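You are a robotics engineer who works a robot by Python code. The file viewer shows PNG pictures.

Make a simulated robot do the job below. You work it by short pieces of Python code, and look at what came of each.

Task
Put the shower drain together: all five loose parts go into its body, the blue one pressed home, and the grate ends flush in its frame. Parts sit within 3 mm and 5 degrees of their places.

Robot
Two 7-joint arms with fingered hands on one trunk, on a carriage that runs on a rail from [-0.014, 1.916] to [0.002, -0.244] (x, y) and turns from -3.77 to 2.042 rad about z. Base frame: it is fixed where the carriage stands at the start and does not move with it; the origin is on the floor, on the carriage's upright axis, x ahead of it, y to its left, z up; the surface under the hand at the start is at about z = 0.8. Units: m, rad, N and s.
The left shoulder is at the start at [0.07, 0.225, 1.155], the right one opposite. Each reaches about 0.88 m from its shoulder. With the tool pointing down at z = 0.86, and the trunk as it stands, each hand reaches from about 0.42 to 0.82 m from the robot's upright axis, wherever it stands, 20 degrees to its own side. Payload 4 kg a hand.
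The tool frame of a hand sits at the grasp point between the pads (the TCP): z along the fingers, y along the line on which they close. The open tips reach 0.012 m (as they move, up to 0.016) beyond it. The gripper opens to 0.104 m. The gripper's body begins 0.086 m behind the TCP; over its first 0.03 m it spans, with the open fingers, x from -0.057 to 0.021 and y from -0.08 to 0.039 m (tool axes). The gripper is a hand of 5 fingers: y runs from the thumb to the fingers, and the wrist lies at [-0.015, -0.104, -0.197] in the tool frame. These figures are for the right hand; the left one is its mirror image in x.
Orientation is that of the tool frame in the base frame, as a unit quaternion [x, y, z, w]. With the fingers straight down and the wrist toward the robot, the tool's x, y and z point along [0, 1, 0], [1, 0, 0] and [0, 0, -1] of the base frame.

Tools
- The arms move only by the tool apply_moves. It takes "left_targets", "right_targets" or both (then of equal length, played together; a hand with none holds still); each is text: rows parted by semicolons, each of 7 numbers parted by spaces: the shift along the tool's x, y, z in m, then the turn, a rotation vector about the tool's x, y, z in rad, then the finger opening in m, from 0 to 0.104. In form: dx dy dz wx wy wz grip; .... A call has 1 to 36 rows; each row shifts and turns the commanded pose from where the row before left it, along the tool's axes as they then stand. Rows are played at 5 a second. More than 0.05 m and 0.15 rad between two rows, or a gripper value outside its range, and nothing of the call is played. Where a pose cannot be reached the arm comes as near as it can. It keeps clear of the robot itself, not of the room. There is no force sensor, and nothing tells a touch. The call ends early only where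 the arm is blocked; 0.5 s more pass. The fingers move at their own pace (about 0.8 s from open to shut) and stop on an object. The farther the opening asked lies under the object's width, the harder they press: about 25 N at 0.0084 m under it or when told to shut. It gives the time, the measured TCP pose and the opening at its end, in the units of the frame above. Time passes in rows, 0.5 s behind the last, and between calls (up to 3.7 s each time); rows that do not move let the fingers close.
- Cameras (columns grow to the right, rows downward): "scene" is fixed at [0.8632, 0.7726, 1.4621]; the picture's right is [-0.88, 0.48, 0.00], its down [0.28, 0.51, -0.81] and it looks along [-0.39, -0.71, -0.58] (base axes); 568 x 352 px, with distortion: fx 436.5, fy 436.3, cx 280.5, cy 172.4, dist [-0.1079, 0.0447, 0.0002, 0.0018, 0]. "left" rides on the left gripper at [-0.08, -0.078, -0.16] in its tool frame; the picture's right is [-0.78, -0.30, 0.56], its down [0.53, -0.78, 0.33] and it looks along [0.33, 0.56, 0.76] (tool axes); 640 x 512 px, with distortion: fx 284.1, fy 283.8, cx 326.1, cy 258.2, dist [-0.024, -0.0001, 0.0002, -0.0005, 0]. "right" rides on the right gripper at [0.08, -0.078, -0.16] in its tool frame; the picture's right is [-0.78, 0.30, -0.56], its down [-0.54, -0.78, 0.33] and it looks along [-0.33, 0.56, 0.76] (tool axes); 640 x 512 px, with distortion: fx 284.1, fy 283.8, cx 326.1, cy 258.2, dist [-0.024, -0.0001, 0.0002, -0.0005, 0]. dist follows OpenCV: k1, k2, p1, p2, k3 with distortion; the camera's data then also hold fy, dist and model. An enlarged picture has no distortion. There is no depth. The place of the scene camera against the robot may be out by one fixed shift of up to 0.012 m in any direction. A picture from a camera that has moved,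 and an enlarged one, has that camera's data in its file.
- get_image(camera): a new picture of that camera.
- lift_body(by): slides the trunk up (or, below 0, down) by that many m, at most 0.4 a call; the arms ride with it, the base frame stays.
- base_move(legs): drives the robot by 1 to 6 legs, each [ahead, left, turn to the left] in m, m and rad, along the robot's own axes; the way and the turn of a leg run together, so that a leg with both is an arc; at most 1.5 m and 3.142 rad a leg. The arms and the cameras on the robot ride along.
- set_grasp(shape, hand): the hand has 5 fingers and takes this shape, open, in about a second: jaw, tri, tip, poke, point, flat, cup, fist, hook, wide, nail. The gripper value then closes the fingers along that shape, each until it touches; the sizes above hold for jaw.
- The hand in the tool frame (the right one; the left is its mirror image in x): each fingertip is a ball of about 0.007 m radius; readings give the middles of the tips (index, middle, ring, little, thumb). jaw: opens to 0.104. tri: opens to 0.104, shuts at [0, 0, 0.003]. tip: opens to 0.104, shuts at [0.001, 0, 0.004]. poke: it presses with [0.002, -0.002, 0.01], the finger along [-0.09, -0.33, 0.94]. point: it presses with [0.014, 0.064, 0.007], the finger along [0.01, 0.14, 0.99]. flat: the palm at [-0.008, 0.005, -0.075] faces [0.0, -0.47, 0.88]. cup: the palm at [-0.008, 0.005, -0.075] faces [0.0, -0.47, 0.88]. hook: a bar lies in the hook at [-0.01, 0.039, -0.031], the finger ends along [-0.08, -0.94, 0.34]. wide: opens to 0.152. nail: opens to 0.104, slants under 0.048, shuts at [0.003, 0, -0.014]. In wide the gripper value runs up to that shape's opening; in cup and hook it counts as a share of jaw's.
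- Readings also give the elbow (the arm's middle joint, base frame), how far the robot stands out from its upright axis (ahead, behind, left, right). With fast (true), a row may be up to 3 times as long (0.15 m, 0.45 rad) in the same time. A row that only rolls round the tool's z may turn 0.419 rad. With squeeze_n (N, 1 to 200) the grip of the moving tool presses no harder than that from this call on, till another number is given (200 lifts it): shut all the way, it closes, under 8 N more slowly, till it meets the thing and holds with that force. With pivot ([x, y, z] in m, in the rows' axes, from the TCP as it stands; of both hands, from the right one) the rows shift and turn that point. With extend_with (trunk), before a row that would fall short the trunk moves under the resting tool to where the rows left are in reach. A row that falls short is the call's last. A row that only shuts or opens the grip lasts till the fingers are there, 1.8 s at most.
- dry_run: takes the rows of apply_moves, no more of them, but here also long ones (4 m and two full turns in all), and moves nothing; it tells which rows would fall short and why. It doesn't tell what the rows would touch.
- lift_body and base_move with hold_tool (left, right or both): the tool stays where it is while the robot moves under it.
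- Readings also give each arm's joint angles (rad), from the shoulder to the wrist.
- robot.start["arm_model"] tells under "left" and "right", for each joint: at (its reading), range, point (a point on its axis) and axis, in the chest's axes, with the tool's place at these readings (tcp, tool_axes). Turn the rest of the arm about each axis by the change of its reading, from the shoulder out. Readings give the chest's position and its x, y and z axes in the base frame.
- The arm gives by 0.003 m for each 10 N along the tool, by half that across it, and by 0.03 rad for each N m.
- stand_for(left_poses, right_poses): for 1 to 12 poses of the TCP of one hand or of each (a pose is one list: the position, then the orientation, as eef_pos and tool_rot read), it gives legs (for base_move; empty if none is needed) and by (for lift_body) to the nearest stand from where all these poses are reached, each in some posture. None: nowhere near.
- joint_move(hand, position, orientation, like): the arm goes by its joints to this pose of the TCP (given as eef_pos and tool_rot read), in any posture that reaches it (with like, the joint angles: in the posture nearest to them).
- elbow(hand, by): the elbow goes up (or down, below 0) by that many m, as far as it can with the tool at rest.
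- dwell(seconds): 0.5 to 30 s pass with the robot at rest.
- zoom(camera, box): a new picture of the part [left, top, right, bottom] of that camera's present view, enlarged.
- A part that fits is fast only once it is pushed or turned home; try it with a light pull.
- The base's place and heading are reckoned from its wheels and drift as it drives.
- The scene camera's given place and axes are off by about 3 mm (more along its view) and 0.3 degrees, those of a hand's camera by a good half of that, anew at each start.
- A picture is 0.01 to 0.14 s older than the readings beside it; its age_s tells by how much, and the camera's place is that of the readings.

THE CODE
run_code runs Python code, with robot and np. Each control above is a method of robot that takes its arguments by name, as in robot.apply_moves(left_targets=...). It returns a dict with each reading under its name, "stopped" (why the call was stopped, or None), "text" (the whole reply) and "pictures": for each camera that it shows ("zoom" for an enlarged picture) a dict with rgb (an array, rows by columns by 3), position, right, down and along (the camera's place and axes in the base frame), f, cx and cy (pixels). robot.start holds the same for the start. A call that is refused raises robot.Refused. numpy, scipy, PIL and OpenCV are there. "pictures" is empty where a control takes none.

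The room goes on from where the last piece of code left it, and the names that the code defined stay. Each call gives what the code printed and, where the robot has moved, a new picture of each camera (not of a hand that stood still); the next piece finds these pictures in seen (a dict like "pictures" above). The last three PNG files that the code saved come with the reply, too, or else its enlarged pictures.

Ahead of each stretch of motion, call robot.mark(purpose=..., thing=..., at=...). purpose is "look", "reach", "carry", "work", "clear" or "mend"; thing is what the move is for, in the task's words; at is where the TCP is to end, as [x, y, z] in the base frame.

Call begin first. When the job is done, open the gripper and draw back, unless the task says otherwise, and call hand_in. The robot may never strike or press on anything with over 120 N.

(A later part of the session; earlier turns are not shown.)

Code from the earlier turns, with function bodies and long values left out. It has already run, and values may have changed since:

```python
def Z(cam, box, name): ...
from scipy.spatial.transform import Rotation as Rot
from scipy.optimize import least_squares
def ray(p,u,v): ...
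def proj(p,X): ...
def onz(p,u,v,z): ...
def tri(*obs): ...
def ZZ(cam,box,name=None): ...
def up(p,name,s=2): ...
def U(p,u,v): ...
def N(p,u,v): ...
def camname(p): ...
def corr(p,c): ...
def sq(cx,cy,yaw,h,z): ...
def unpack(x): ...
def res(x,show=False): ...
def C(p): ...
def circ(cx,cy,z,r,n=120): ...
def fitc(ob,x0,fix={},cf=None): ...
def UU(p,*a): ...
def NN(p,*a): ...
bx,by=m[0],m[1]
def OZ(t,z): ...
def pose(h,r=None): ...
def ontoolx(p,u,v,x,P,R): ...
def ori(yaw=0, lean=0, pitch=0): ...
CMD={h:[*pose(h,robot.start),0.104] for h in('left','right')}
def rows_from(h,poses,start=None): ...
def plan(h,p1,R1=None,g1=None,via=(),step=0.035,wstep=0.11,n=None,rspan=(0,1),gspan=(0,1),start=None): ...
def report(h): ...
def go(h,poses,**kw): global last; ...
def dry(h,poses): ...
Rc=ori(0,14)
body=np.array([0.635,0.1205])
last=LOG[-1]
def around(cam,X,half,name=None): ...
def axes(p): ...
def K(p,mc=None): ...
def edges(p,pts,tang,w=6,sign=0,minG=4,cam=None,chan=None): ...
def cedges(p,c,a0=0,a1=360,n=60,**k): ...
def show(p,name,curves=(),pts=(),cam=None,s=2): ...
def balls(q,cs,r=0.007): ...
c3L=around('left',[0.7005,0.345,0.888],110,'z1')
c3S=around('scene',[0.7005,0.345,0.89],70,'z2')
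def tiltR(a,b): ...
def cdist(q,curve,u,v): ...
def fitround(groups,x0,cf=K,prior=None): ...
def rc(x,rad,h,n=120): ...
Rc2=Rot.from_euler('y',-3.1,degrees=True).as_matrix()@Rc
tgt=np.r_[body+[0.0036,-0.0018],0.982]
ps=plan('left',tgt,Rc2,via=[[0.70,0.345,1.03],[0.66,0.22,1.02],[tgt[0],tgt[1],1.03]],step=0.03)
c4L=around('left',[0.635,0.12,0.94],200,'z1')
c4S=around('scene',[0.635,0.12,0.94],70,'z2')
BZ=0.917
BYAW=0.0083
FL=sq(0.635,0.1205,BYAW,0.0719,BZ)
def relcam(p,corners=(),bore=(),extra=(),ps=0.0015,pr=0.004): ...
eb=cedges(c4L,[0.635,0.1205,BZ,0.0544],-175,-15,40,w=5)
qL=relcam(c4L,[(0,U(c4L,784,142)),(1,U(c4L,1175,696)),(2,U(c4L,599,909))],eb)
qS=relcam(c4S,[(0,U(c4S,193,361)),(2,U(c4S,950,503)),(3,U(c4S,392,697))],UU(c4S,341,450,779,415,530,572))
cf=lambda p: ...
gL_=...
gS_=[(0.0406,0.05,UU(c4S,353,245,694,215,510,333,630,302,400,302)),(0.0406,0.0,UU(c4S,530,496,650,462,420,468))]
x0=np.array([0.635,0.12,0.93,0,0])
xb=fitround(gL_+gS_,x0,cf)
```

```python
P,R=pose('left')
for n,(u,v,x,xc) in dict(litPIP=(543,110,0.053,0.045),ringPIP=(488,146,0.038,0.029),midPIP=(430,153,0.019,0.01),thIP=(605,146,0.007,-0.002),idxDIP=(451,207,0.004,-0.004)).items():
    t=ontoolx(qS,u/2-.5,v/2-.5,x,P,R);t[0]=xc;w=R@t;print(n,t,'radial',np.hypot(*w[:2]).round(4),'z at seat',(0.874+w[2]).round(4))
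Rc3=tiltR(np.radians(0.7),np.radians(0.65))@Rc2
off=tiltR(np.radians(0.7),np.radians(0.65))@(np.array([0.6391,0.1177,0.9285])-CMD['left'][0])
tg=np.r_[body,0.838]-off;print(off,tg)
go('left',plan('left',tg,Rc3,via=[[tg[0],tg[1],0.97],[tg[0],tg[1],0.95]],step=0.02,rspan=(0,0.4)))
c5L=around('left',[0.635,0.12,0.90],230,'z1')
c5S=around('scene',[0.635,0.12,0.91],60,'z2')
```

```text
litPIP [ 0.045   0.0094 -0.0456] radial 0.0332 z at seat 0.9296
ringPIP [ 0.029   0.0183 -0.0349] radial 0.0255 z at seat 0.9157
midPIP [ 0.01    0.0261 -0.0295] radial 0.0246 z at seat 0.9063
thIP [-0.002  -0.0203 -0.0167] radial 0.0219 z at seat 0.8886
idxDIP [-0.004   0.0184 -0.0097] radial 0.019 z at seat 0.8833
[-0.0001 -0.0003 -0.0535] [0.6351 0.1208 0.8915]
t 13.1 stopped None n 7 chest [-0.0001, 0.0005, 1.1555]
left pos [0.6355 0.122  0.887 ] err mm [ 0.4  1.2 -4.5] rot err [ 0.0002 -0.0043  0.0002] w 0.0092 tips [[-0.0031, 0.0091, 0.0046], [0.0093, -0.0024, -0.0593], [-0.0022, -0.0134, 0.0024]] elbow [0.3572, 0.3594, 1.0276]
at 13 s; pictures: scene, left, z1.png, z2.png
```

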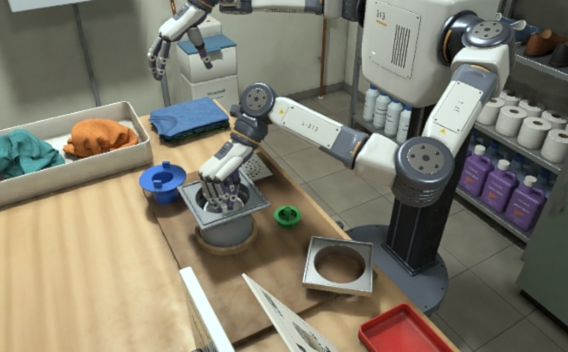

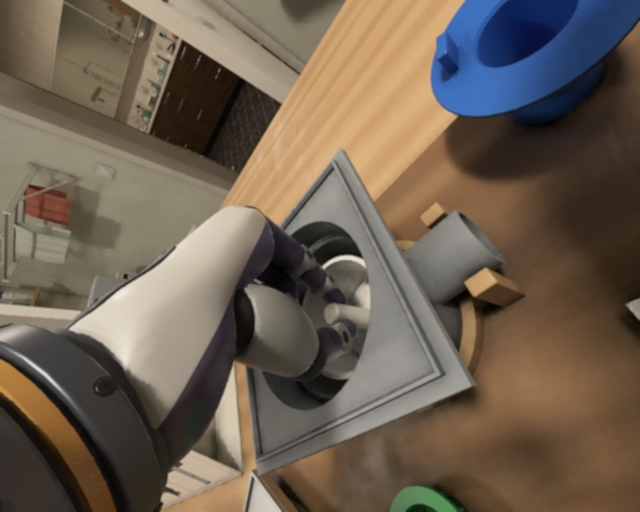

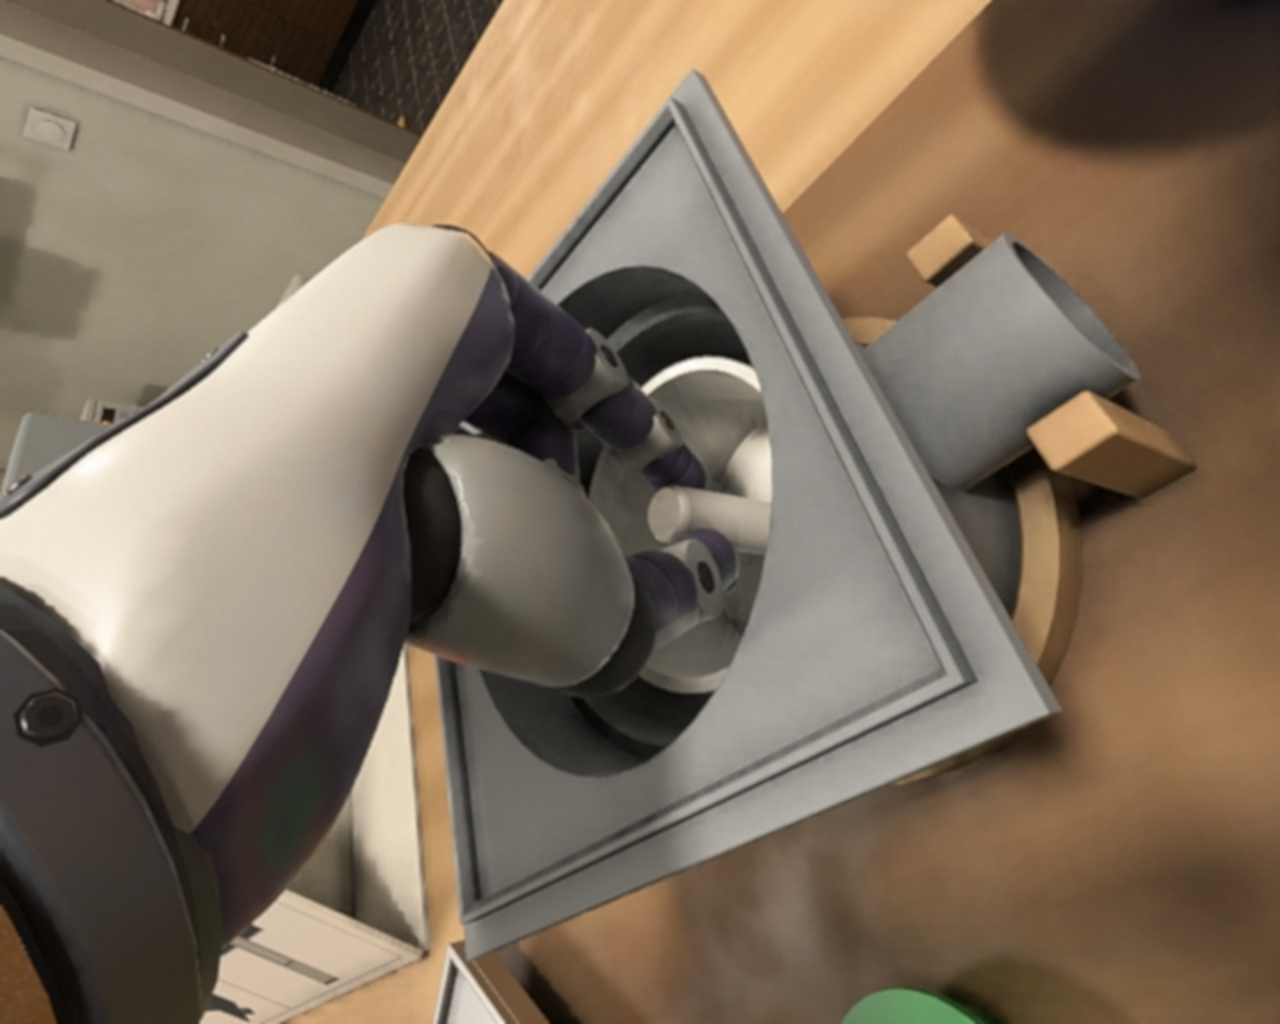

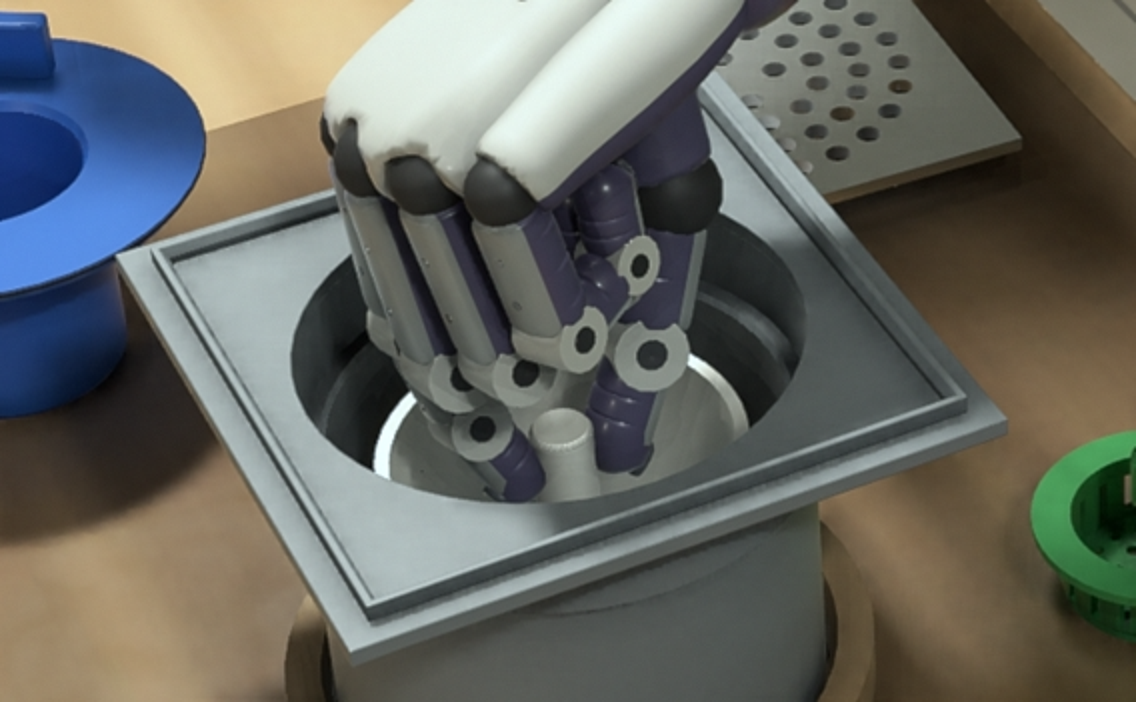

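```python
qL=relcam(c5L,[(0,U(c5L,695,69)),(1,U(c5L,1053,709)),(2,U(c5L,469,954))],cedges(c5L,[0.635,0.1205,BZ,0.0544],-200,-15,40,w=5))
qS=relcam(c5S,[(0,U(c5S,117,255)),(2,U(c5S,1007,419)),(3,U(c5S,352,651))],UU(c5S,290,365,805,310,550,503))
cf=lambda p: qL if p is c5L else qS
print(tri((qL,*U(c5L,665,514)[1:]),(qS,*U(c5S,562,427)[1:])))
xb=fitround([(0.0406,0.05,UU(c5L,708,356,695,693,643,385,640,676,589,490)+UU(c5S,373,460,412,394,690,353,749,425))],[0.635,0.12,0.835,0,0],cf,prior=lambda x:x[3:]/0.01)
def tcp_from_cam(p,h):
    return np.array(p['position'])-CMD[h][1]@np.array([-0.08 if h=='left' else 0.08,-0.078,-0.16])
print(tcp_from_cam(c5L,'left'),tcp_from_cam(c4L,'left'),tcp_from_cam(c3L,'left'),CMD['left'][0])
```

```text
cam corr [-0.     -0.0002  0.0001 -0.001   0.0023  0.0001] res 1.45
cam corr [ 0.0002 -0.      0.0002 -0.     -0.0004 -0.0009] res 0.54
(array([0.6348, 0.1213, 0.892 ]), [0.1, 0.1])
fit [0.6348 0.1214 0.8364] tilt deg [0.1  0.21] rms px 0.57
[0.6368 0.1216 0.8881] [0.6386 0.1202 0.9808] [0.704  0.3471 0.9116] [0.6351 0.1208 0.8915]
at 13 s; pictures: none, as the robot has not moved
```

```python
tg=CMD['left'][0]+[0.0002,-0.0008,-0.016]
go('left',plan('left',tg,n=5))
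c6L=around('left',[0.635,0.12,0.89],230,'z1')
c6S=around('scene',[0.635,0.12,0.91],60,'z2')
```

```text
t 14.4 stopped None n 5 chest [-0.0001, 0.0005, 1.1555]
left pos [0.6364 0.1209 0.8733] err mm [ 1.1  0.9 -2.2] rot err [ 0.0002 -0.0071 -0.0001] w 0.0092 tips [[-0.0031, 0.0091, 0.0046], [0.0093, -0.0024, -0.0593], [-0.0022, -0.0134, 0.0024]] elbow [0.3549, 0.3573, 1.0228]
at 14 s; pictures: scene, left, z1.png, z2.png
```

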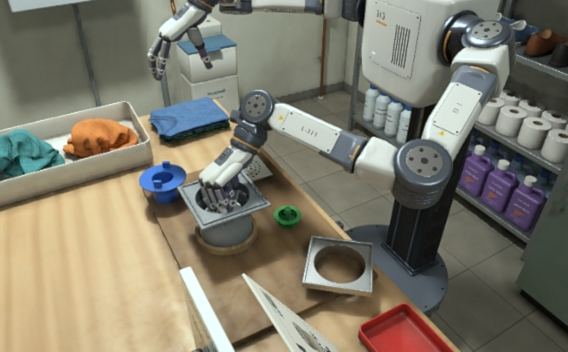

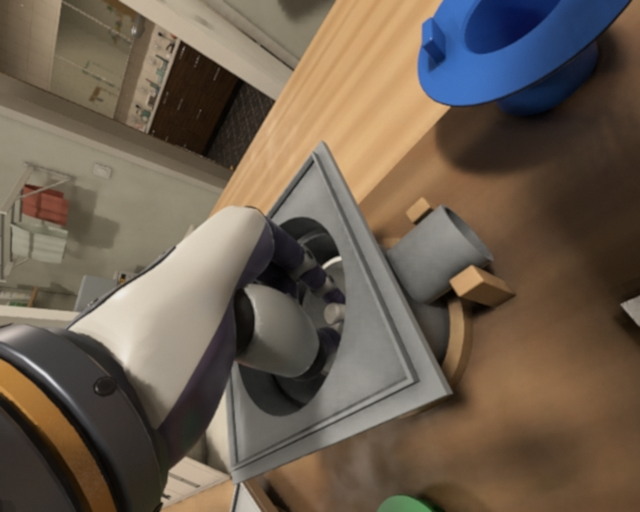

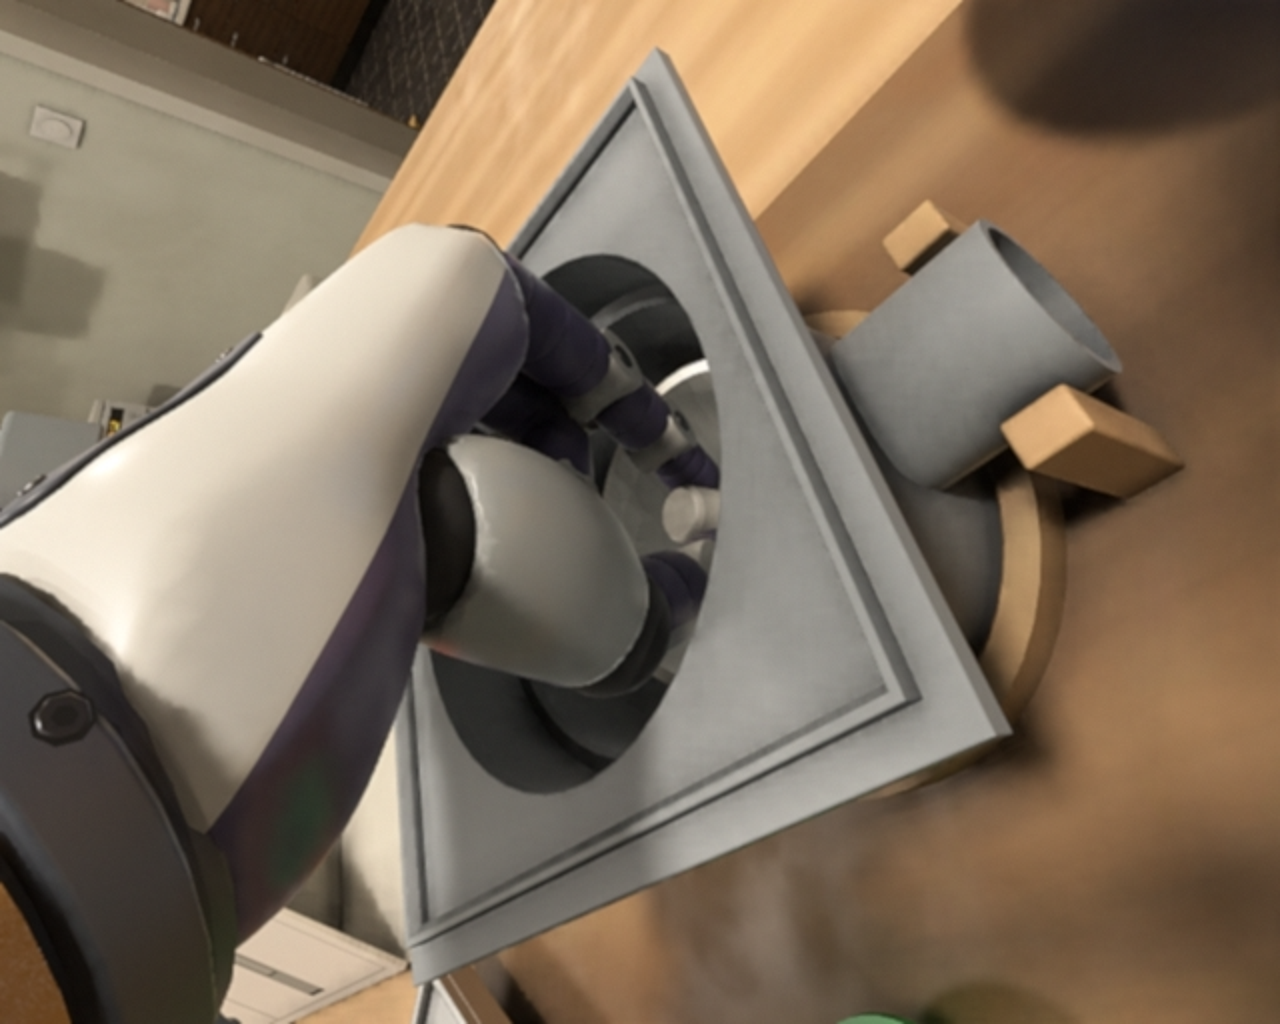

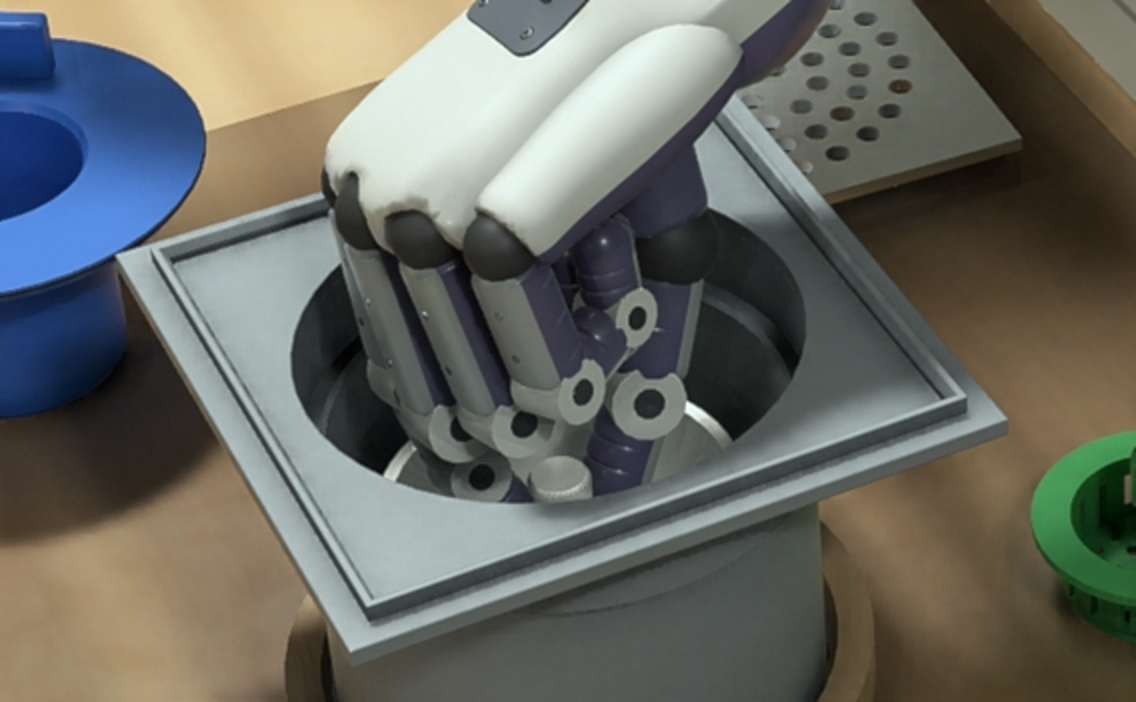

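```python
qL=relcam(c6L,[(0,U(c6L,658,46)),(1,U(c6L,1003,735)),(2,U(c6L,415,981))],cedges(c6L,[0.635,0.1205,BZ,0.0544],-200,-15,40,w=5))
print(tri((qL,*U(c6L,679,515)[1:]),(qS,*U(c6S,559,476)[1:])))
```

```text
cam corr [ 0.0018  0.0001 -0.0011 -0.0034  0.0035  0.0024] res 1.35
(array([0.6357, 0.1197, 0.8772]), [0.2, 0.2])
at 14 s; pictures: none, as the robot has not moved
```

```python
robot.mark(purpose='clear',thing='white cup',at=[0.50,0.24,0.99])
p,Rk,g=CMD['left']
ps=[(p,Rk,0.026)]
ps+=plan('left',[0.50,0.24,0.99],ori(0,0),0.034,via=[p+[0,0,0.09],p+[0,0,0.14],p+[-0.03,0.03,0.14]],start=[p,Rk,0.026],rspan=(0.35,1),gspan=(0.4,1),step=0.03)
for q in ps: print(q[0],round(q[2],3))
```

```text
[0.6353 0.12   0.8755] 0.026
[0.6353 0.12   0.88  ] 0.026
[0.6353 0.1201 0.8935] 0.026
[0.6351 0.1203 0.9159] 0.026
[0.6338 0.1215 0.945 ] 0.026
[0.6293 0.1258 0.9734] 0.026
[0.6161 0.138  0.9958] 0.027
[0.5956 0.1566 1.004 ] 0.028
[0.5738 0.176  1.0042] 0.029
[0.552  0.1952 1.0013] 0.031
[0.5302 0.2141 0.997 ] 0.032
[0.5134 0.2285 0.9932] 0.033
[0.5034 0.2371 0.9908] 0.034
[0.5  0.24 0.99] 0.034
at 14 s; pictures: none, as the robot has not moved
```

```python
ps.insert(1,ps[0])
go('left',ps)
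c7R=around('right',[0.635,0.12,0.89],110,'z1')
c7L=around('left',[0.635,0.12,0.89],130,'z2')
c7S=around('scene',[0.635,0.12,0.91],60,'z3')
```

```text
t 18.5 stopped None n 15 chest [0.001, -0.0006, 1.1559]
left pos [0.5025 0.2418 0.9887] err mm [ 2.5  1.8 -1.3] rot err [0.0014 0.0014 0.0028] w 0.0339 tips [[-0.0004, 0.0239, 0.0043], [0.0071, -0.0038, -0.0467], [-0.0003, -0.0244, 0.0031]] elbow [0.2386, 0.5038, 1.0615]
at 19 s; pictures: scene, left, z1.png, z2.png, z3.png
```

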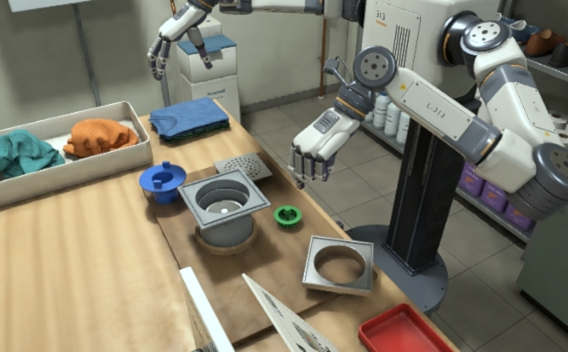

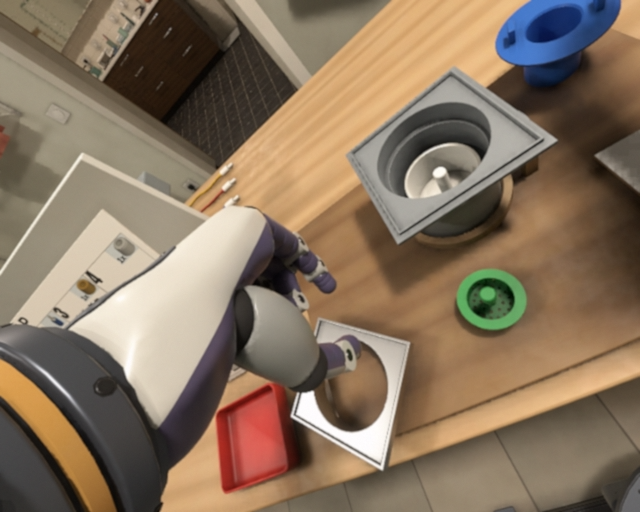

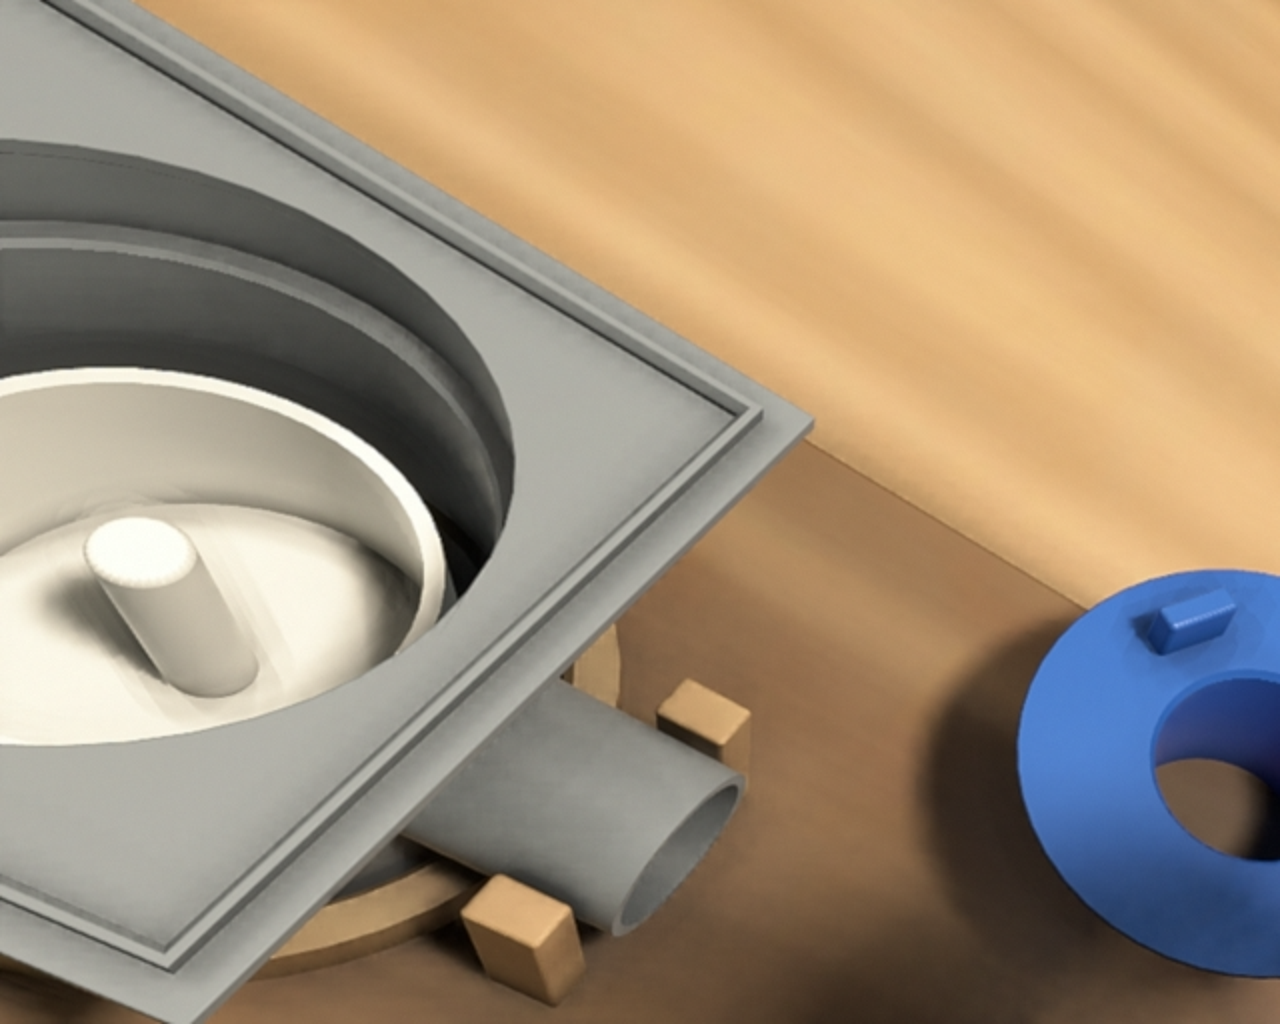

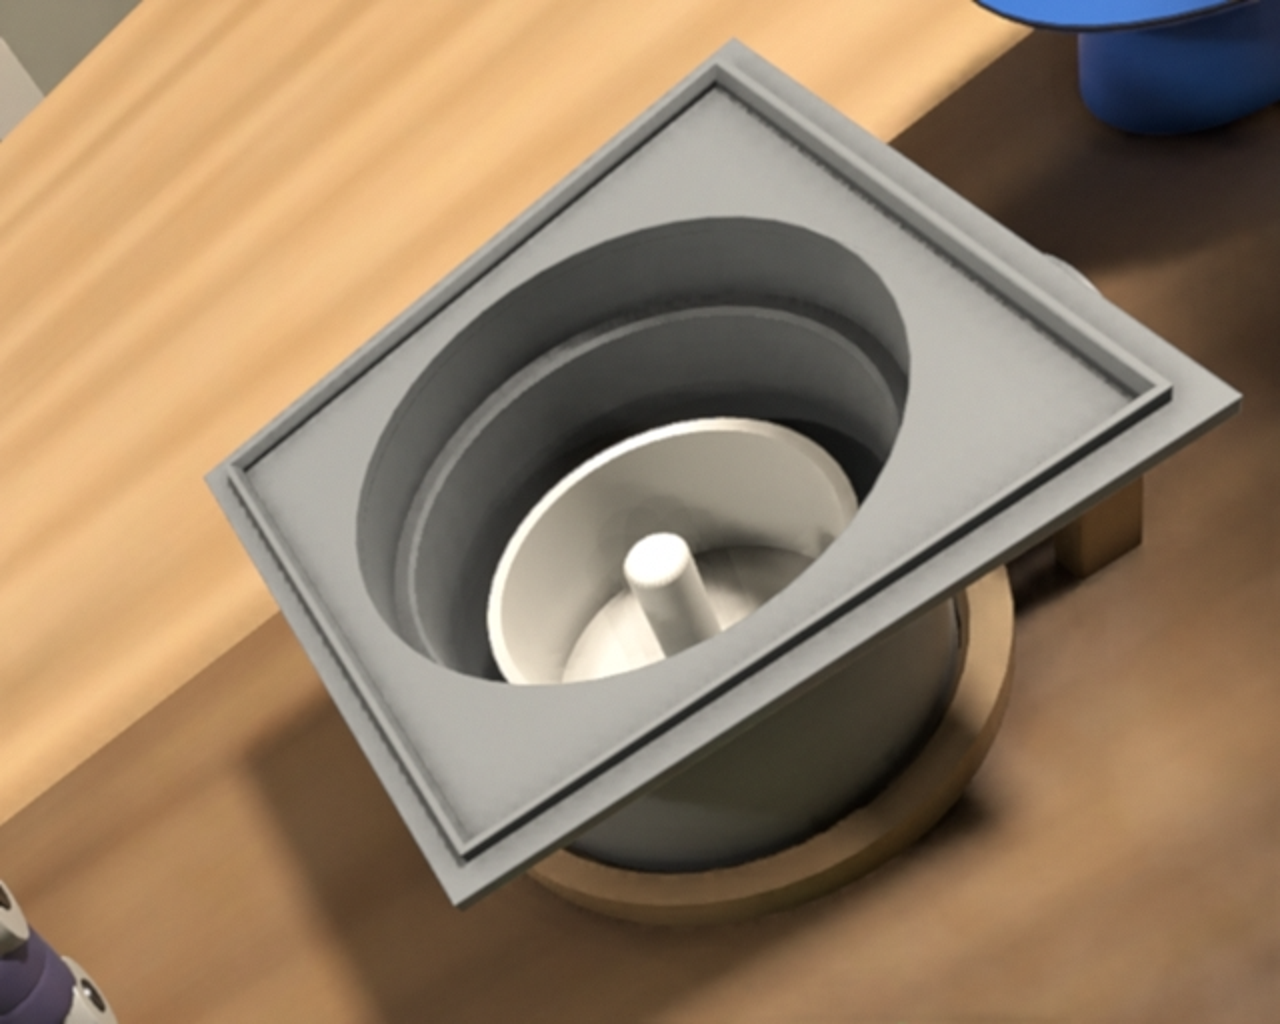

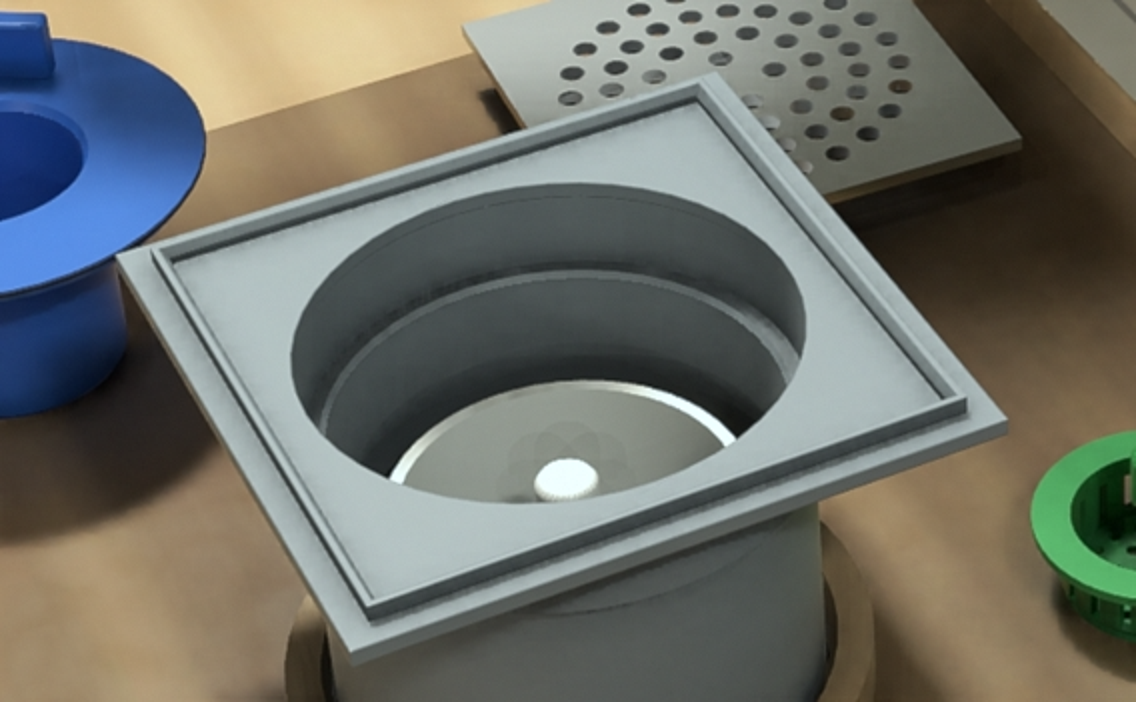

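```python
qS7=qS
qL=relcam(c7L,[(0,U(c7L,734,37)),(1,U(c7L,1241,397)),(2,U(c7L,454,905)),(3,U(c7L,204,476))],cedges(c7L,[0.635,0.1205,BZ,0.0544],0,360,40,w=4))
qR=relcam(c7R,[(0,U(c7R,815,420))],UU(c7R,515,460,30,141,50,746,300,700,300,210))
cf=lambda p: qL if p is c7L else qR if p is c7R else qS7
print(tri((qL,*U(c7L,656,558)[1:]),(qS7,*U(c7S,566,477)[1:]),(qR,*U(c7R,141,547)[1:])))
xb=fitround([(0.0406,0.05,UU(c7L,488,615,725,417,560,475,830,462)+UU(c7R,110,367,445,580,330,420)+UU(c7S,580,379,430,427,720,420))],[0.635,0.12,0.82,0,0],cf)
print('ledge inner',fitc(UU(c7L,412,590,730,317,550,375,870,375)+UU(c7R,60,248,300,303,470,450)+UU(c7S,570,278,380,340,760,340),[bx,by,0.89,0.048],{'cx':bx,'cy':by},cf))
print('ledge mid',fitc(UU(c7L,404,590,730,307,550,364)+UU(c7R,60,237,300,290)+UU(c7S,570,270,380,330),[bx,by,0.89,0.048],{'cx':bx,'cy':by},cf))
print('ledge outer',fitc(UU(c7L,393,590,730,292,550,347)+UU(c7R,60,220,300,274)+UU(c7S,570,259),[bx,by,0.89,0.048],{'cx':bx,'cy':by,'r':0.0544},cf))
a=ZZ('left',[0,195,180,340]); up(a,'z1')
```

```text
cam corr [ 0.0009 -0.0002 -0.0007 -0.0008 -0.0002  0.0035] res 0.29
cam corr [ 0.0004 -0.0001 -0.0009 -0.0005 -0.0005  0.002 ] res 0.72
(array([0.6347, 0.1201, 0.8767]), [0.3, 0.2, 0.4])
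fit [0.6348 0.1203 0.8216] tilt deg [ 0.03 -0.35] rms px 1.13
ledge inner (array([0.635 , 0.1205, 0.8939, 0.0496]), 0.56)
ledge mid (array([0.635 , 0.1205, 0.8941, 0.0521]), 0.38)
ledge outer (array([0.635 , 0.1205, 0.8957, 0.0544]), 0.38)
at 19 s; pictures: z1.png
```

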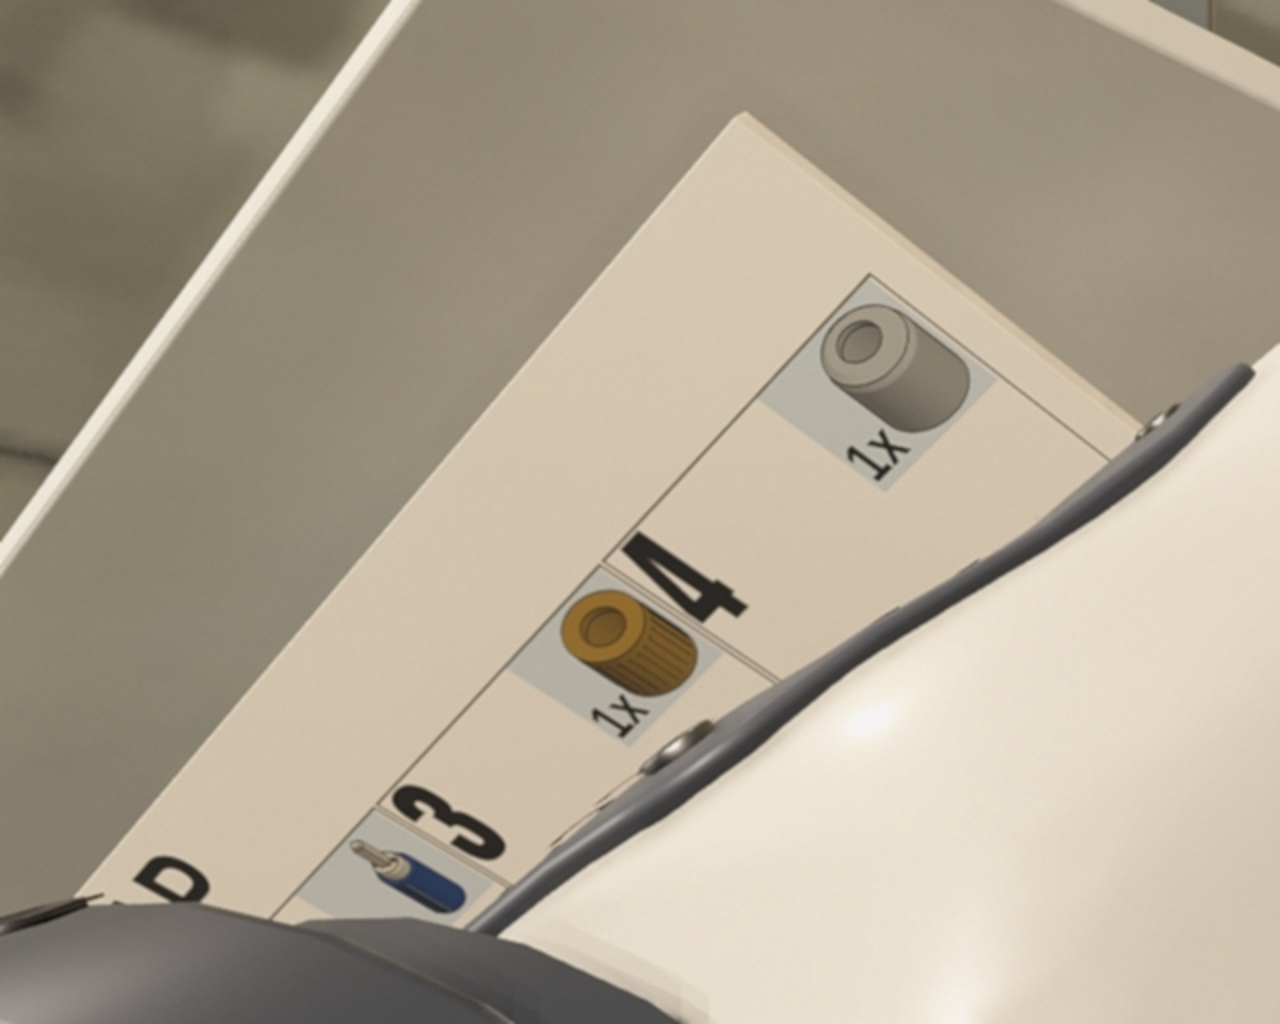

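```python
blue=np.array([0.7137,-0.0599]);Rb=ori(59.1,0)
dry('right',[(np.r_[blue,0.93],Rb,0.104),(np.r_[blue,0.889],Rb,0.104),(np.r_[blue,1.01],Rb,0.08),(np.r_[body,1.01],ori(45),0.08),(np.r_[body,0.925],ori(45),0.08),(np.r_[body,0.89],ori(5),0.06)])
print(CMD['right'],pose('right'))
```

```text
right hand would fall short: row 1, 2, 3, 4 (row 1: joint 7 at its end (1 is at the shoulder); short by 0.066 m and 0.332 rad; another posture of the arm reaches the last pose; with extend_with the robot looks for a place from which the rows are in reach)
right fingertips at the last pose, as now bent (base frame): [[0.693, 0.132, 0.887], [0.695, 0.116, 0.886], [0.697, 0.099, 0.89], [0.696, 0.084, 0.909], [0.577, 0.116, 0.888]]
[array([ 0.6098, -0.133 ,  1.0877]), array([[ 0.,  1.,  0.],
       [ 1.,  0.,  0.],
       [ 0.,  0., -1.]]), 0.104] (array([ 0.6098, -0.1331,  1.0877]), array([[ 0.,  1.,  0.],
       [ 1.,  0.,  0.],
       [ 0.,  0., -1.]]))
at 19 s; pictures: scene
```

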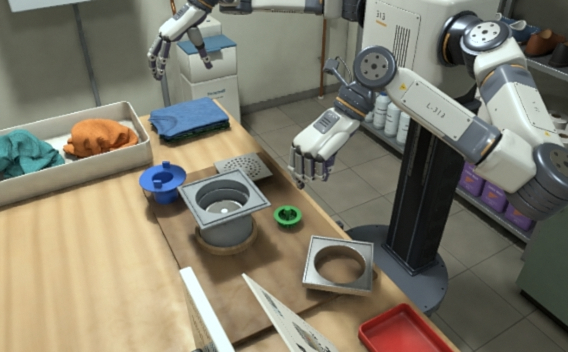

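```python
AM=robot.start['arm_model']
def fk(h,q,chest=np.array([0,0,1.155]),allp=False):
    a=AM[h];R=np.eye(3);t=np.zeros(3);pts=[]
    for i in range(7):
        ax=np.array(a['axis'][i]);ax=ax/np.linalg.norm(ax);pt=np.array(a['point'][i]);pts.append(R@pt+t+chest)
        Ri=Rot.from_rotvec(ax*(q[i]-a['at'][i])).as_matrix();t=t+R@(pt-Ri@pt);R=R@Ri
    out=(R@np.array(a['tcp'])+t+chest,R@np.array(a['tool_axes']).T)
    return (*out,np.array(pts)) if allp else out
def ik(h,P,Rt,q0,w=0.002,fix=None,lim=True):
    rg=np.array(AM[h]['range'])
    def f(q):
        p,R=fk(h,q);r=np.r_[p-P,0.3*Rot.from_matrix(R@Rt.T).as_rotvec(),w*(q-q0)]
        if fix: r=np.r_[r,q[fix[0]]-fix[1]]
        return r
    s=least_squares(f,np.clip(q0,rg[:,0]+.01,rg[:,1]-.01),bounds=(rg[:,0],rg[:,1]) if lim else (-10,10))
    return s.x,np.linalg.norm(s.fun[:6])
print(fk('left',last['left_joint angles']),pose('left')[0])
qr=np.array(last['right_joint angles'])
for lean in (0,-20,20):
  for j3 in (-1.6,-1.3,-1.0,-0.7,-0.4,-0.1):
    q,e=ik('right',np.r_[blue,0.889],ori(59.1,lean),qr,fix=(2,j3),lim=False);print(lean,q.round(2),round(e,4),fk('right',q,allp=True)[2][3])
qf=qr+[0,0,0,0,np.pi,-2*qr[5],np.pi];print(qf,fk('right',qf))
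```

```text
(array([0.5021, 0.2412, 0.9892]), array([[-0.0036,  1.    ,  0.0012],
       [ 1.    ,  0.0036,  0.0014],
       [ 0.0014,  0.0012, -1.    ]])) [0.5025 0.2418 0.9887]
0 [ 1.47  0.33 -1.6   0.91 -1.27  0.9  -3.73] 0.0001 [ 0.3965 -0.3158  1.1214]
0 [ 1.34  0.31 -1.3   0.91 -1.54  1.02 -3.7 ] 0.0001 [ 0.3919 -0.3116  1.0857]
0 [ 1.22  0.26 -1.    0.91 -1.8   1.15 -3.71] 0.0001 [ 0.3865 -0.2971  1.052 ]
0 [ 1.12  0.18 -0.7   0.91 -2.05  1.28 -3.76] 0.0001 [ 0.3804 -0.2721  1.023 ]
0 [ 1.05  0.06 -0.4   0.91 -2.32  1.4  -3.85] 0.0001 [ 0.3741 -0.2377  1.0024]
0 [ 1.02 -0.08 -0.1   0.91 -2.6   1.5  -3.97] 0.0 [ 0.3686 -0.1972  0.9937]
-20 [ 1.45  0.42 -1.6   1.25 -1.87  0.77 -3.35] 0.0001 [ 0.3864 -0.3447  1.116 ]
-20 [ 1.28  0.4  -1.3   1.25 -2.04  0.92 -3.43] 0.0001 [ 0.3787 -0.3392  1.0676]
-20 [ 1.12  0.33 -1.    1.25 -2.21  1.07 -3.55] 0.0 [ 0.3685 -0.3195  1.021 ]
-20 [ 0.98  0.21 -0.7   1.25 -2.41  1.21 -3.69] 0.0 [ 0.3561 -0.2839  0.9799]
-20 [ 0.87  0.04 -0.4   1.25 -2.64  1.33 -3.86] 0.0 [ 0.3423 -0.2324  0.9506]
-20 [ 0.82 -0.16 -0.1   1.25 -2.89  1.41 -4.07] 0.0 [ 0.3292 -0.1702  0.941 ]
20 [ 1.44  0.02 -1.6   0.14 -0.83  1.31 -4.08] 0.0043 [ 0.4074 -0.2108  1.1112]
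20 [ 1.42  0.02 -1.3   0.14 -1.13  1.33 -4.06] 0.0043 [ 0.4073 -0.2109  1.1103]
20 [ 1.4   0.01 -1.    0.14 -1.44  1.35 -4.06] 0.0043 [ 0.4072 -0.2105  1.1094]
20 [ 1.39 -0.01 -0.7   0.14 -1.74  1.37 -4.06] 0.0043 [ 0.407  -0.2098  1.1087]
20 [ 1.38 -0.02 -0.4   0.14 -2.03  1.39 -4.07] 0.0043 [ 0.407  -0.2089  1.1084]
20 [ 1.38 -0.04 -0.1   0.14 -2.33  1.41 -4.08] 0.0043 [ 0.4069 -0.2081  1.1085]
[ 1.566   0.609  -1.169   1.717   1.0556 -1.635   0.9846] (array([ 0.6106, -0.1325,  1.0885]), array([[ 0.0009,  1.    , -0.0003],
       [ 1.    , -0.0009,  0.0019],
       [ 0.0019, -0.0003, -1.    ]]))
at 19 s; pictures: none, as the robot has not moved
```

```python
for z in (1.0,1.05):
  for j3 in (-1.1,):
    qt,e=ik('right',np.r_[blue,z],ori(59.1,0),np.array([1.4,0.4,-1.1,1.2,1.4,-1.2,-0.5]),fix=(2,j3));print(qt.round(2),e)
    for a in np.linspace(0,1,11):
        p,R,pts=fk('right',qr+(qt-qr)*a,allp=True);print(round(a,1),'tcp',p.round(3),'wrist',pts[5].round(3),'cam',(p+R@[0.08,-0.078,-0.16]).round(3),'z',R[:,2].round(2))
for nm,P_,R_ in (('grasp',np.r_[blue,0.889],ori(59.1)),('body45',np.r_[body,0.93],ori(45)),('body59',np.r_[body,0.93],ori(59)),('body10',np.r_[body,0.90],ori(10)),('grate',np.r_[0.516,-0.055,0.835],ori(-2.4)),('grate88',np.r_[0.516,-0.055,0.835],ori(87.6)),('gbody',np.r_[body,0.93],ori(0.5)),('gbody90',np.r_[body,0.93],ori(90.5))):
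    q,e=ik('right',P_,R_,qt);print(nm,q.round(2),round(e,4),fk('right',q,allp=True)[2][3])
```

```text
[ 1.44  0.29 -1.1   0.93  1.49 -1.26 -0.48] 1.343489980390831e-05
0.0 tcp [ 0.611 -0.133  1.088] wrist [ 0.506 -0.148  1.286] cam [ 0.533 -0.053  1.249] z [-0.  0. -1.]
0.1 tcp [ 0.588 -0.034  1.1  ] wrist [ 0.526 -0.148  1.282] cam [ 0.544 -0.044  1.29 ] z [-0.2   0.46 -0.87]
0.2 tcp [0.571 0.041 1.161] wrist [ 0.546 -0.148  1.278] cam [ 0.575 -0.06   1.328] z [-0.37  0.81 -0.46]
0.3 tcp [0.584 0.073 1.25 ] wrist [ 0.565 -0.149  1.272] cam [ 0.622 -0.094  1.342] z [-0.36  0.93  0.1 ]
0.4 tcp [0.636 0.058 1.33 ] wrist [ 0.583 -0.149  1.265] cam [ 0.671 -0.133  1.321] z [-0.11  0.79  0.6 ]
0.5 tcp [0.716 0.008 1.364] wrist [ 0.601 -0.15   1.257] cam [ 0.705 -0.162  1.269] z [0.31 0.45 0.84]
0.6 tcp [ 0.798 -0.053  1.335] wrist [ 0.617 -0.151  1.247] cam [ 0.712 -0.168  1.204] z [0.72 0.06 0.69]
0.7 tcp [ 0.85  -0.099  1.25 ] wrist [ 0.633 -0.153  1.237] cam [ 0.692 -0.154  1.149] z [ 0.95 -0.22  0.22]
0.8 tcp [ 0.851 -0.114  1.141] wrist [ 0.647 -0.154  1.225] cam [ 0.657 -0.126  1.124] z [ 0.88 -0.3  -0.37]
0.9 tcp [ 0.8   -0.095  1.047] wrist [ 0.661 -0.156  1.212] cam [ 0.623 -0.1    1.13 ] z [ 0.52 -0.2  -0.83]
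1.0 tcp [ 0.714 -0.06   1.   ] wrist [ 0.673 -0.157  1.197] cam [ 0.605 -0.086  1.16 ] z [ 0.  0. -1.]
[ 1.53  0.27 -1.1   0.88  1.53 -1.32 -0.47] 1.7564438590889433e-05
0.0 tcp [ 0.611 -0.133  1.088] wrist [ 0.506 -0.148  1.286] cam [ 0.533 -0.053  1.249] z [-0.  0. -1.]
0.1 tcp [ 0.59  -0.033  1.106] wrist [ 0.526 -0.148  1.287] cam [ 0.544 -0.044  1.295] z [-0.2   0.46 -0.86]
0.2 tcp [0.573 0.043 1.173] wrist [ 0.546 -0.148  1.287] cam [ 0.575 -0.061  1.338] z [-0.36  0.82 -0.45]
0.3 tcp [0.586 0.074 1.268] wrist [ 0.565 -0.148  1.285] cam [ 0.621 -0.096  1.358] z [-0.35  0.93  0.12]
0.4 tcp [0.638 0.055 1.354] wrist [ 0.583 -0.149  1.283] cam [ 0.67  -0.137  1.341] z [-0.1   0.77  0.62]
0.5 tcp [0.719 0.002 1.393] wrist [ 0.6  -0.15  1.28] cam [ 0.703 -0.165  1.293] z [0.31 0.42 0.85]
0.6 tcp [ 0.8   -0.062  1.367] wrist [ 0.616 -0.151  1.276] cam [ 0.71  -0.171  1.232] z [0.72 0.02 0.69]
0.7 tcp [ 0.851 -0.108  1.285] wrist [ 0.632 -0.153  1.27 ] cam [ 0.691 -0.154  1.183] z [ 0.94 -0.26  0.21]
0.8 tcp [ 0.851 -0.119  1.18 ] wrist [ 0.647 -0.154  1.264] cam [ 0.657 -0.125  1.163] z [ 0.87 -0.33 -0.38]
0.9 tcp [ 0.8   -0.097  1.091] wrist [ 0.66  -0.156  1.256] cam [ 0.624 -0.099  1.175] z [ 0.51 -0.2  -0.84]
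1.0 tcp [ 0.714 -0.06   1.05 ] wrist [ 0.673 -0.157  1.247] cam [ 0.605 -0.086  1.21 ] z [ 0.  0. -1.]
grasp [ 1.28  0.29 -1.15  0.91  1.47 -1.09 -0.56] 0.0 [ 0.3893 -0.3057  1.0682]
body45 [ 1.32  0.07 -1.25  1.21  1.04 -1.13  0.3 ] 0.0 [ 0.4012 -0.2306  1.076 ]
body59 [ 1.34  0.07 -1.25  1.12  1.26 -1.09 -0.05] 0.0 [ 0.4026 -0.23    1.0823]
body10 [ 1.25 -0.03 -1.27  1.23  0.62 -1.37  1.  ] 0.0 [ 0.3938 -0.1971  1.0533]
grate [ 0.8   0.44 -1.09  1.98  0.33 -1.67  1.17] 0.0001 [ 0.3029 -0.3539  0.9426]
grate88 [ 1.06  0.62 -1.22  1.65  1.55 -1.11 -0.67] 0.0 [ 0.3235 -0.4078  1.0197]
gbody [ 1.32 -0.07 -1.29  1.2   0.63 -1.49  1.16] 0.0 [ 0.3989 -0.1834  1.0772]
gbody90 [ 1.36 -0.07 -1.14  0.74  1.59 -1.28 -0.89] 0.0 [ 0.4023 -0.1835  1.0933]
at 19 s; pictures: none, as the robot has not moved
```

```python
for lean in (-25,-30,-35,-40,-45):
  for pitch in (0,):
    for j3 in (-2.2,-1.9,-1.6,-1.3,-1.0):
      q,e=ik('right',np.r_[blue,0.889],ori(59.1,lean,pitch),qr,fix=(2,j3),lim=False);print(lean,pitch,q.round(2),round(e,4),fk('right',q,allp=True)[2][3].round(3))
ql=np.array(last['left_joint angles'])
for lean in (0,15):
    q,e=ik('left',np.r_[blue,0.889],ori(59.1,lean),ql);print('left',q.round(2),round(e,4))
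```

```text
-25 0 [ 1.78  0.32 -2.2   1.31 -1.75  0.42 -3.05] 0.0001 [ 0.393 -0.316  1.213]
-25 0 [ 1.62  0.4  -1.9   1.31 -1.9   0.6  -3.15] 0.0001 [ 0.391 -0.339  1.163]
-25 0 [ 1.44  0.43 -1.6   1.31 -2.04  0.77 -3.26] 0.0001 [ 0.385 -0.348  1.112]
-25 0 [ 1.26  0.41 -1.3   1.31 -2.17  0.92 -3.38] 0.0 [ 0.376 -0.342  1.061]
-25 0 [ 1.09  0.34 -1.    1.31 -2.33  1.06 -3.51] 0.0 [ 0.364 -0.322  1.013]
-30 0 [ 1.78  0.32 -2.2   1.37 -2.02  0.45 -2.84] 0.0001 [ 0.393 -0.316  1.212]
-30 0 [ 1.61  0.4  -1.9   1.37 -2.1   0.62 -3.02] 0.0 [ 0.39  -0.341  1.16 ]
-30 0 [ 1.42  0.43 -1.6   1.37 -2.2   0.78 -3.17] 0.0 [ 0.383 -0.35   1.107]
-30 0 [ 1.23  0.41 -1.3   1.37 -2.31  0.92 -3.32] 0.0 [ 0.373 -0.344  1.055]
-30 0 [ 1.06  0.34 -1.    1.37 -2.44  1.05 -3.49] 0.0 [ 0.359 -0.322  1.004]
-35 0 [ 1.77  0.32 -2.2   1.41 -2.26  0.5  -2.67] 0.0 [ 0.394 -0.316  1.21 ]
-35 0 [ 1.59  0.41 -1.9   1.41 -2.28  0.66 -2.9 ] 0.0 [ 0.39  -0.342  1.156]
-35 0 [ 1.4   0.44 -1.6   1.41 -2.35  0.8  -3.1 ] 0.0 [ 0.382 -0.351  1.101]
-35 0 [ 1.21  0.42 -1.3   1.41 -2.44  0.93 -3.28] 0.0 [ 0.37  -0.345  1.047]
-35 0 [ 1.02  0.34 -1.    1.41 -2.56  1.05 -3.47] 0.0 [ 0.354 -0.323  0.995]
-40 0 [ 1.76  0.31 -2.2   1.45 -2.44  0.57 -2.54] 0.0 [ 0.394 -0.315  1.206]
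-40 0 [ 1.58  0.41 -1.9   1.45 -2.45  0.71 -2.81] 0.0 [ 0.39  -0.342  1.151]
-40 0 [ 1.38  0.44 -1.6   1.45 -2.5   0.83 -3.03] 0.0 [ 0.38  -0.351  1.094]
-40 0 [ 1.18  0.42 -1.3   1.45 -2.58  0.94 -3.24] 0.0 [ 0.367 -0.345  1.039]
-40 0 [ 0.99  0.34 -1.    1.45 -2.68  1.04 -3.45] 0.0 [ 0.349 -0.322  0.985]
-45 0 [ 1.75  0.31 -2.2   1.49 -2.6   0.65 -2.46] 0.0 [ 0.396 -0.313  1.201]
-45 0 [ 1.56  0.4  -1.9   1.49 -2.6   0.76 -2.74] 0.0 [ 0.39  -0.341  1.144]
-45 0 [ 1.35  0.44 -1.6   1.49 -2.64  0.86 -2.98] 0.0 [ 0.379 -0.351  1.086]
-45 0 [ 1.15  0.41 -1.3   1.49 -2.71  0.95 -3.21] 0.0 [ 0.363 -0.344  1.03 ]
-45 0 [ 0.96  0.33 -1.    1.49 -2.8   1.03 -3.44] 0.0 [ 0.343 -0.32   0.975]
left [ 1.45 -0.4  -1.56  0.32  0.84 -1.57  1.78] 0.0238
left [ 1.46 -0.4  -1.57  0.31  0.88 -1.69  1.63] 0.065
at 19 s; pictures: none, as the robot has not moved
```

```python
robot.mark(purpose='reach',thing='blue dip tube',at=[0.7137,-0.0599,0.889])
last=robot.set_grasp(shape='tip',hand='right')
qt,e=ik('right',np.r_[blue,0.99],ori(59.1,0),np.array([1.4,0.4,-1.1,1.2,1.4,-1.2,-0.5]),fix=(2,-1.15))
try:
    last=robot.joint_move(hand='right',position=[float(blue[0]),float(blue[1]),0.99],orientation=[float(v) for v in Rot.from_matrix(Rb).as_quat()],like=[float(v) for v in qt])
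    CMD['right']=[np.r_[blue,0.99],Rb,0.104];print(last['text']);report('right')
except robot.Refused as ex:
    print('refused',ex)
```

```text
time_s: 24.9
left_eef_pos: [0.5017, 0.2419, 0.99]
left_tool_rot: [0.706, 0.708, 0.0, -0.001]
left_gripper_width: 0.0339
left_shape: tip
left_fingertips: [[-0.0004, 0.0239, 0.0043], [0.0071, -0.0038, -0.0467], [0.0251, -0.0074, -0.0554], [0.0364, -0.0083, -0.0624], [-0.0003, -0.0244, 0.0031]]
left_joint angles: [1.004, 1.018, -0.803, 2.218, 0.937, -1.609, 0.955]
left_elbow: [0.2382, 0.5067, 1.0672]
right_eef_pos: [0.7132, -0.06, 0.9901]
right_tool_rot: [0.269, 0.963, 0.002, 0.001]
right_gripper_width: 0.1039
right_shape: tip
right_fingertips: [[0.0007, 0.0577, 0.002], [-0.0087, -0.0039, -0.0471], [-0.0252, -0.0071, -0.0558], [-0.037, -0.0074, -0.0609], [0.0001, -0.0602, 0.0023]]
right_joint angles: [1.442, 0.307, -1.157, 0.939, 1.531, -1.21, -0.48]
right_elbow: [0.3985, -0.3096, 1.126]
trunk travel left (down, up): [-0.65, 0.29]
robot x, y, heading: [-0.0036, 0.0006, -0.001]
stands out: [0.779, 0.228, 2.137, 0.465]
chest position: [0.0002, 0.0001, 1.157]
chest axes: [[1.0, 0.0, 0.0002], [0.0, 1.0, 0.0], [-0.0002, 0.0, 1.0]]
right pos [ 0.7132 -0.06    0.9901] err mm [-0.5 -0.1  0.1] rot err [ 0.0033 -0.003  -0.0055] w 0.1039 tips [[0.0007, 0.0577, 0.002], [-0.0087, -0.0039, -0.0471], [0.0001, -0.0602, 0.0023]] elbow [0.3985, -0.3096, 1.126]
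at 25 s; pictures: scene, right
```

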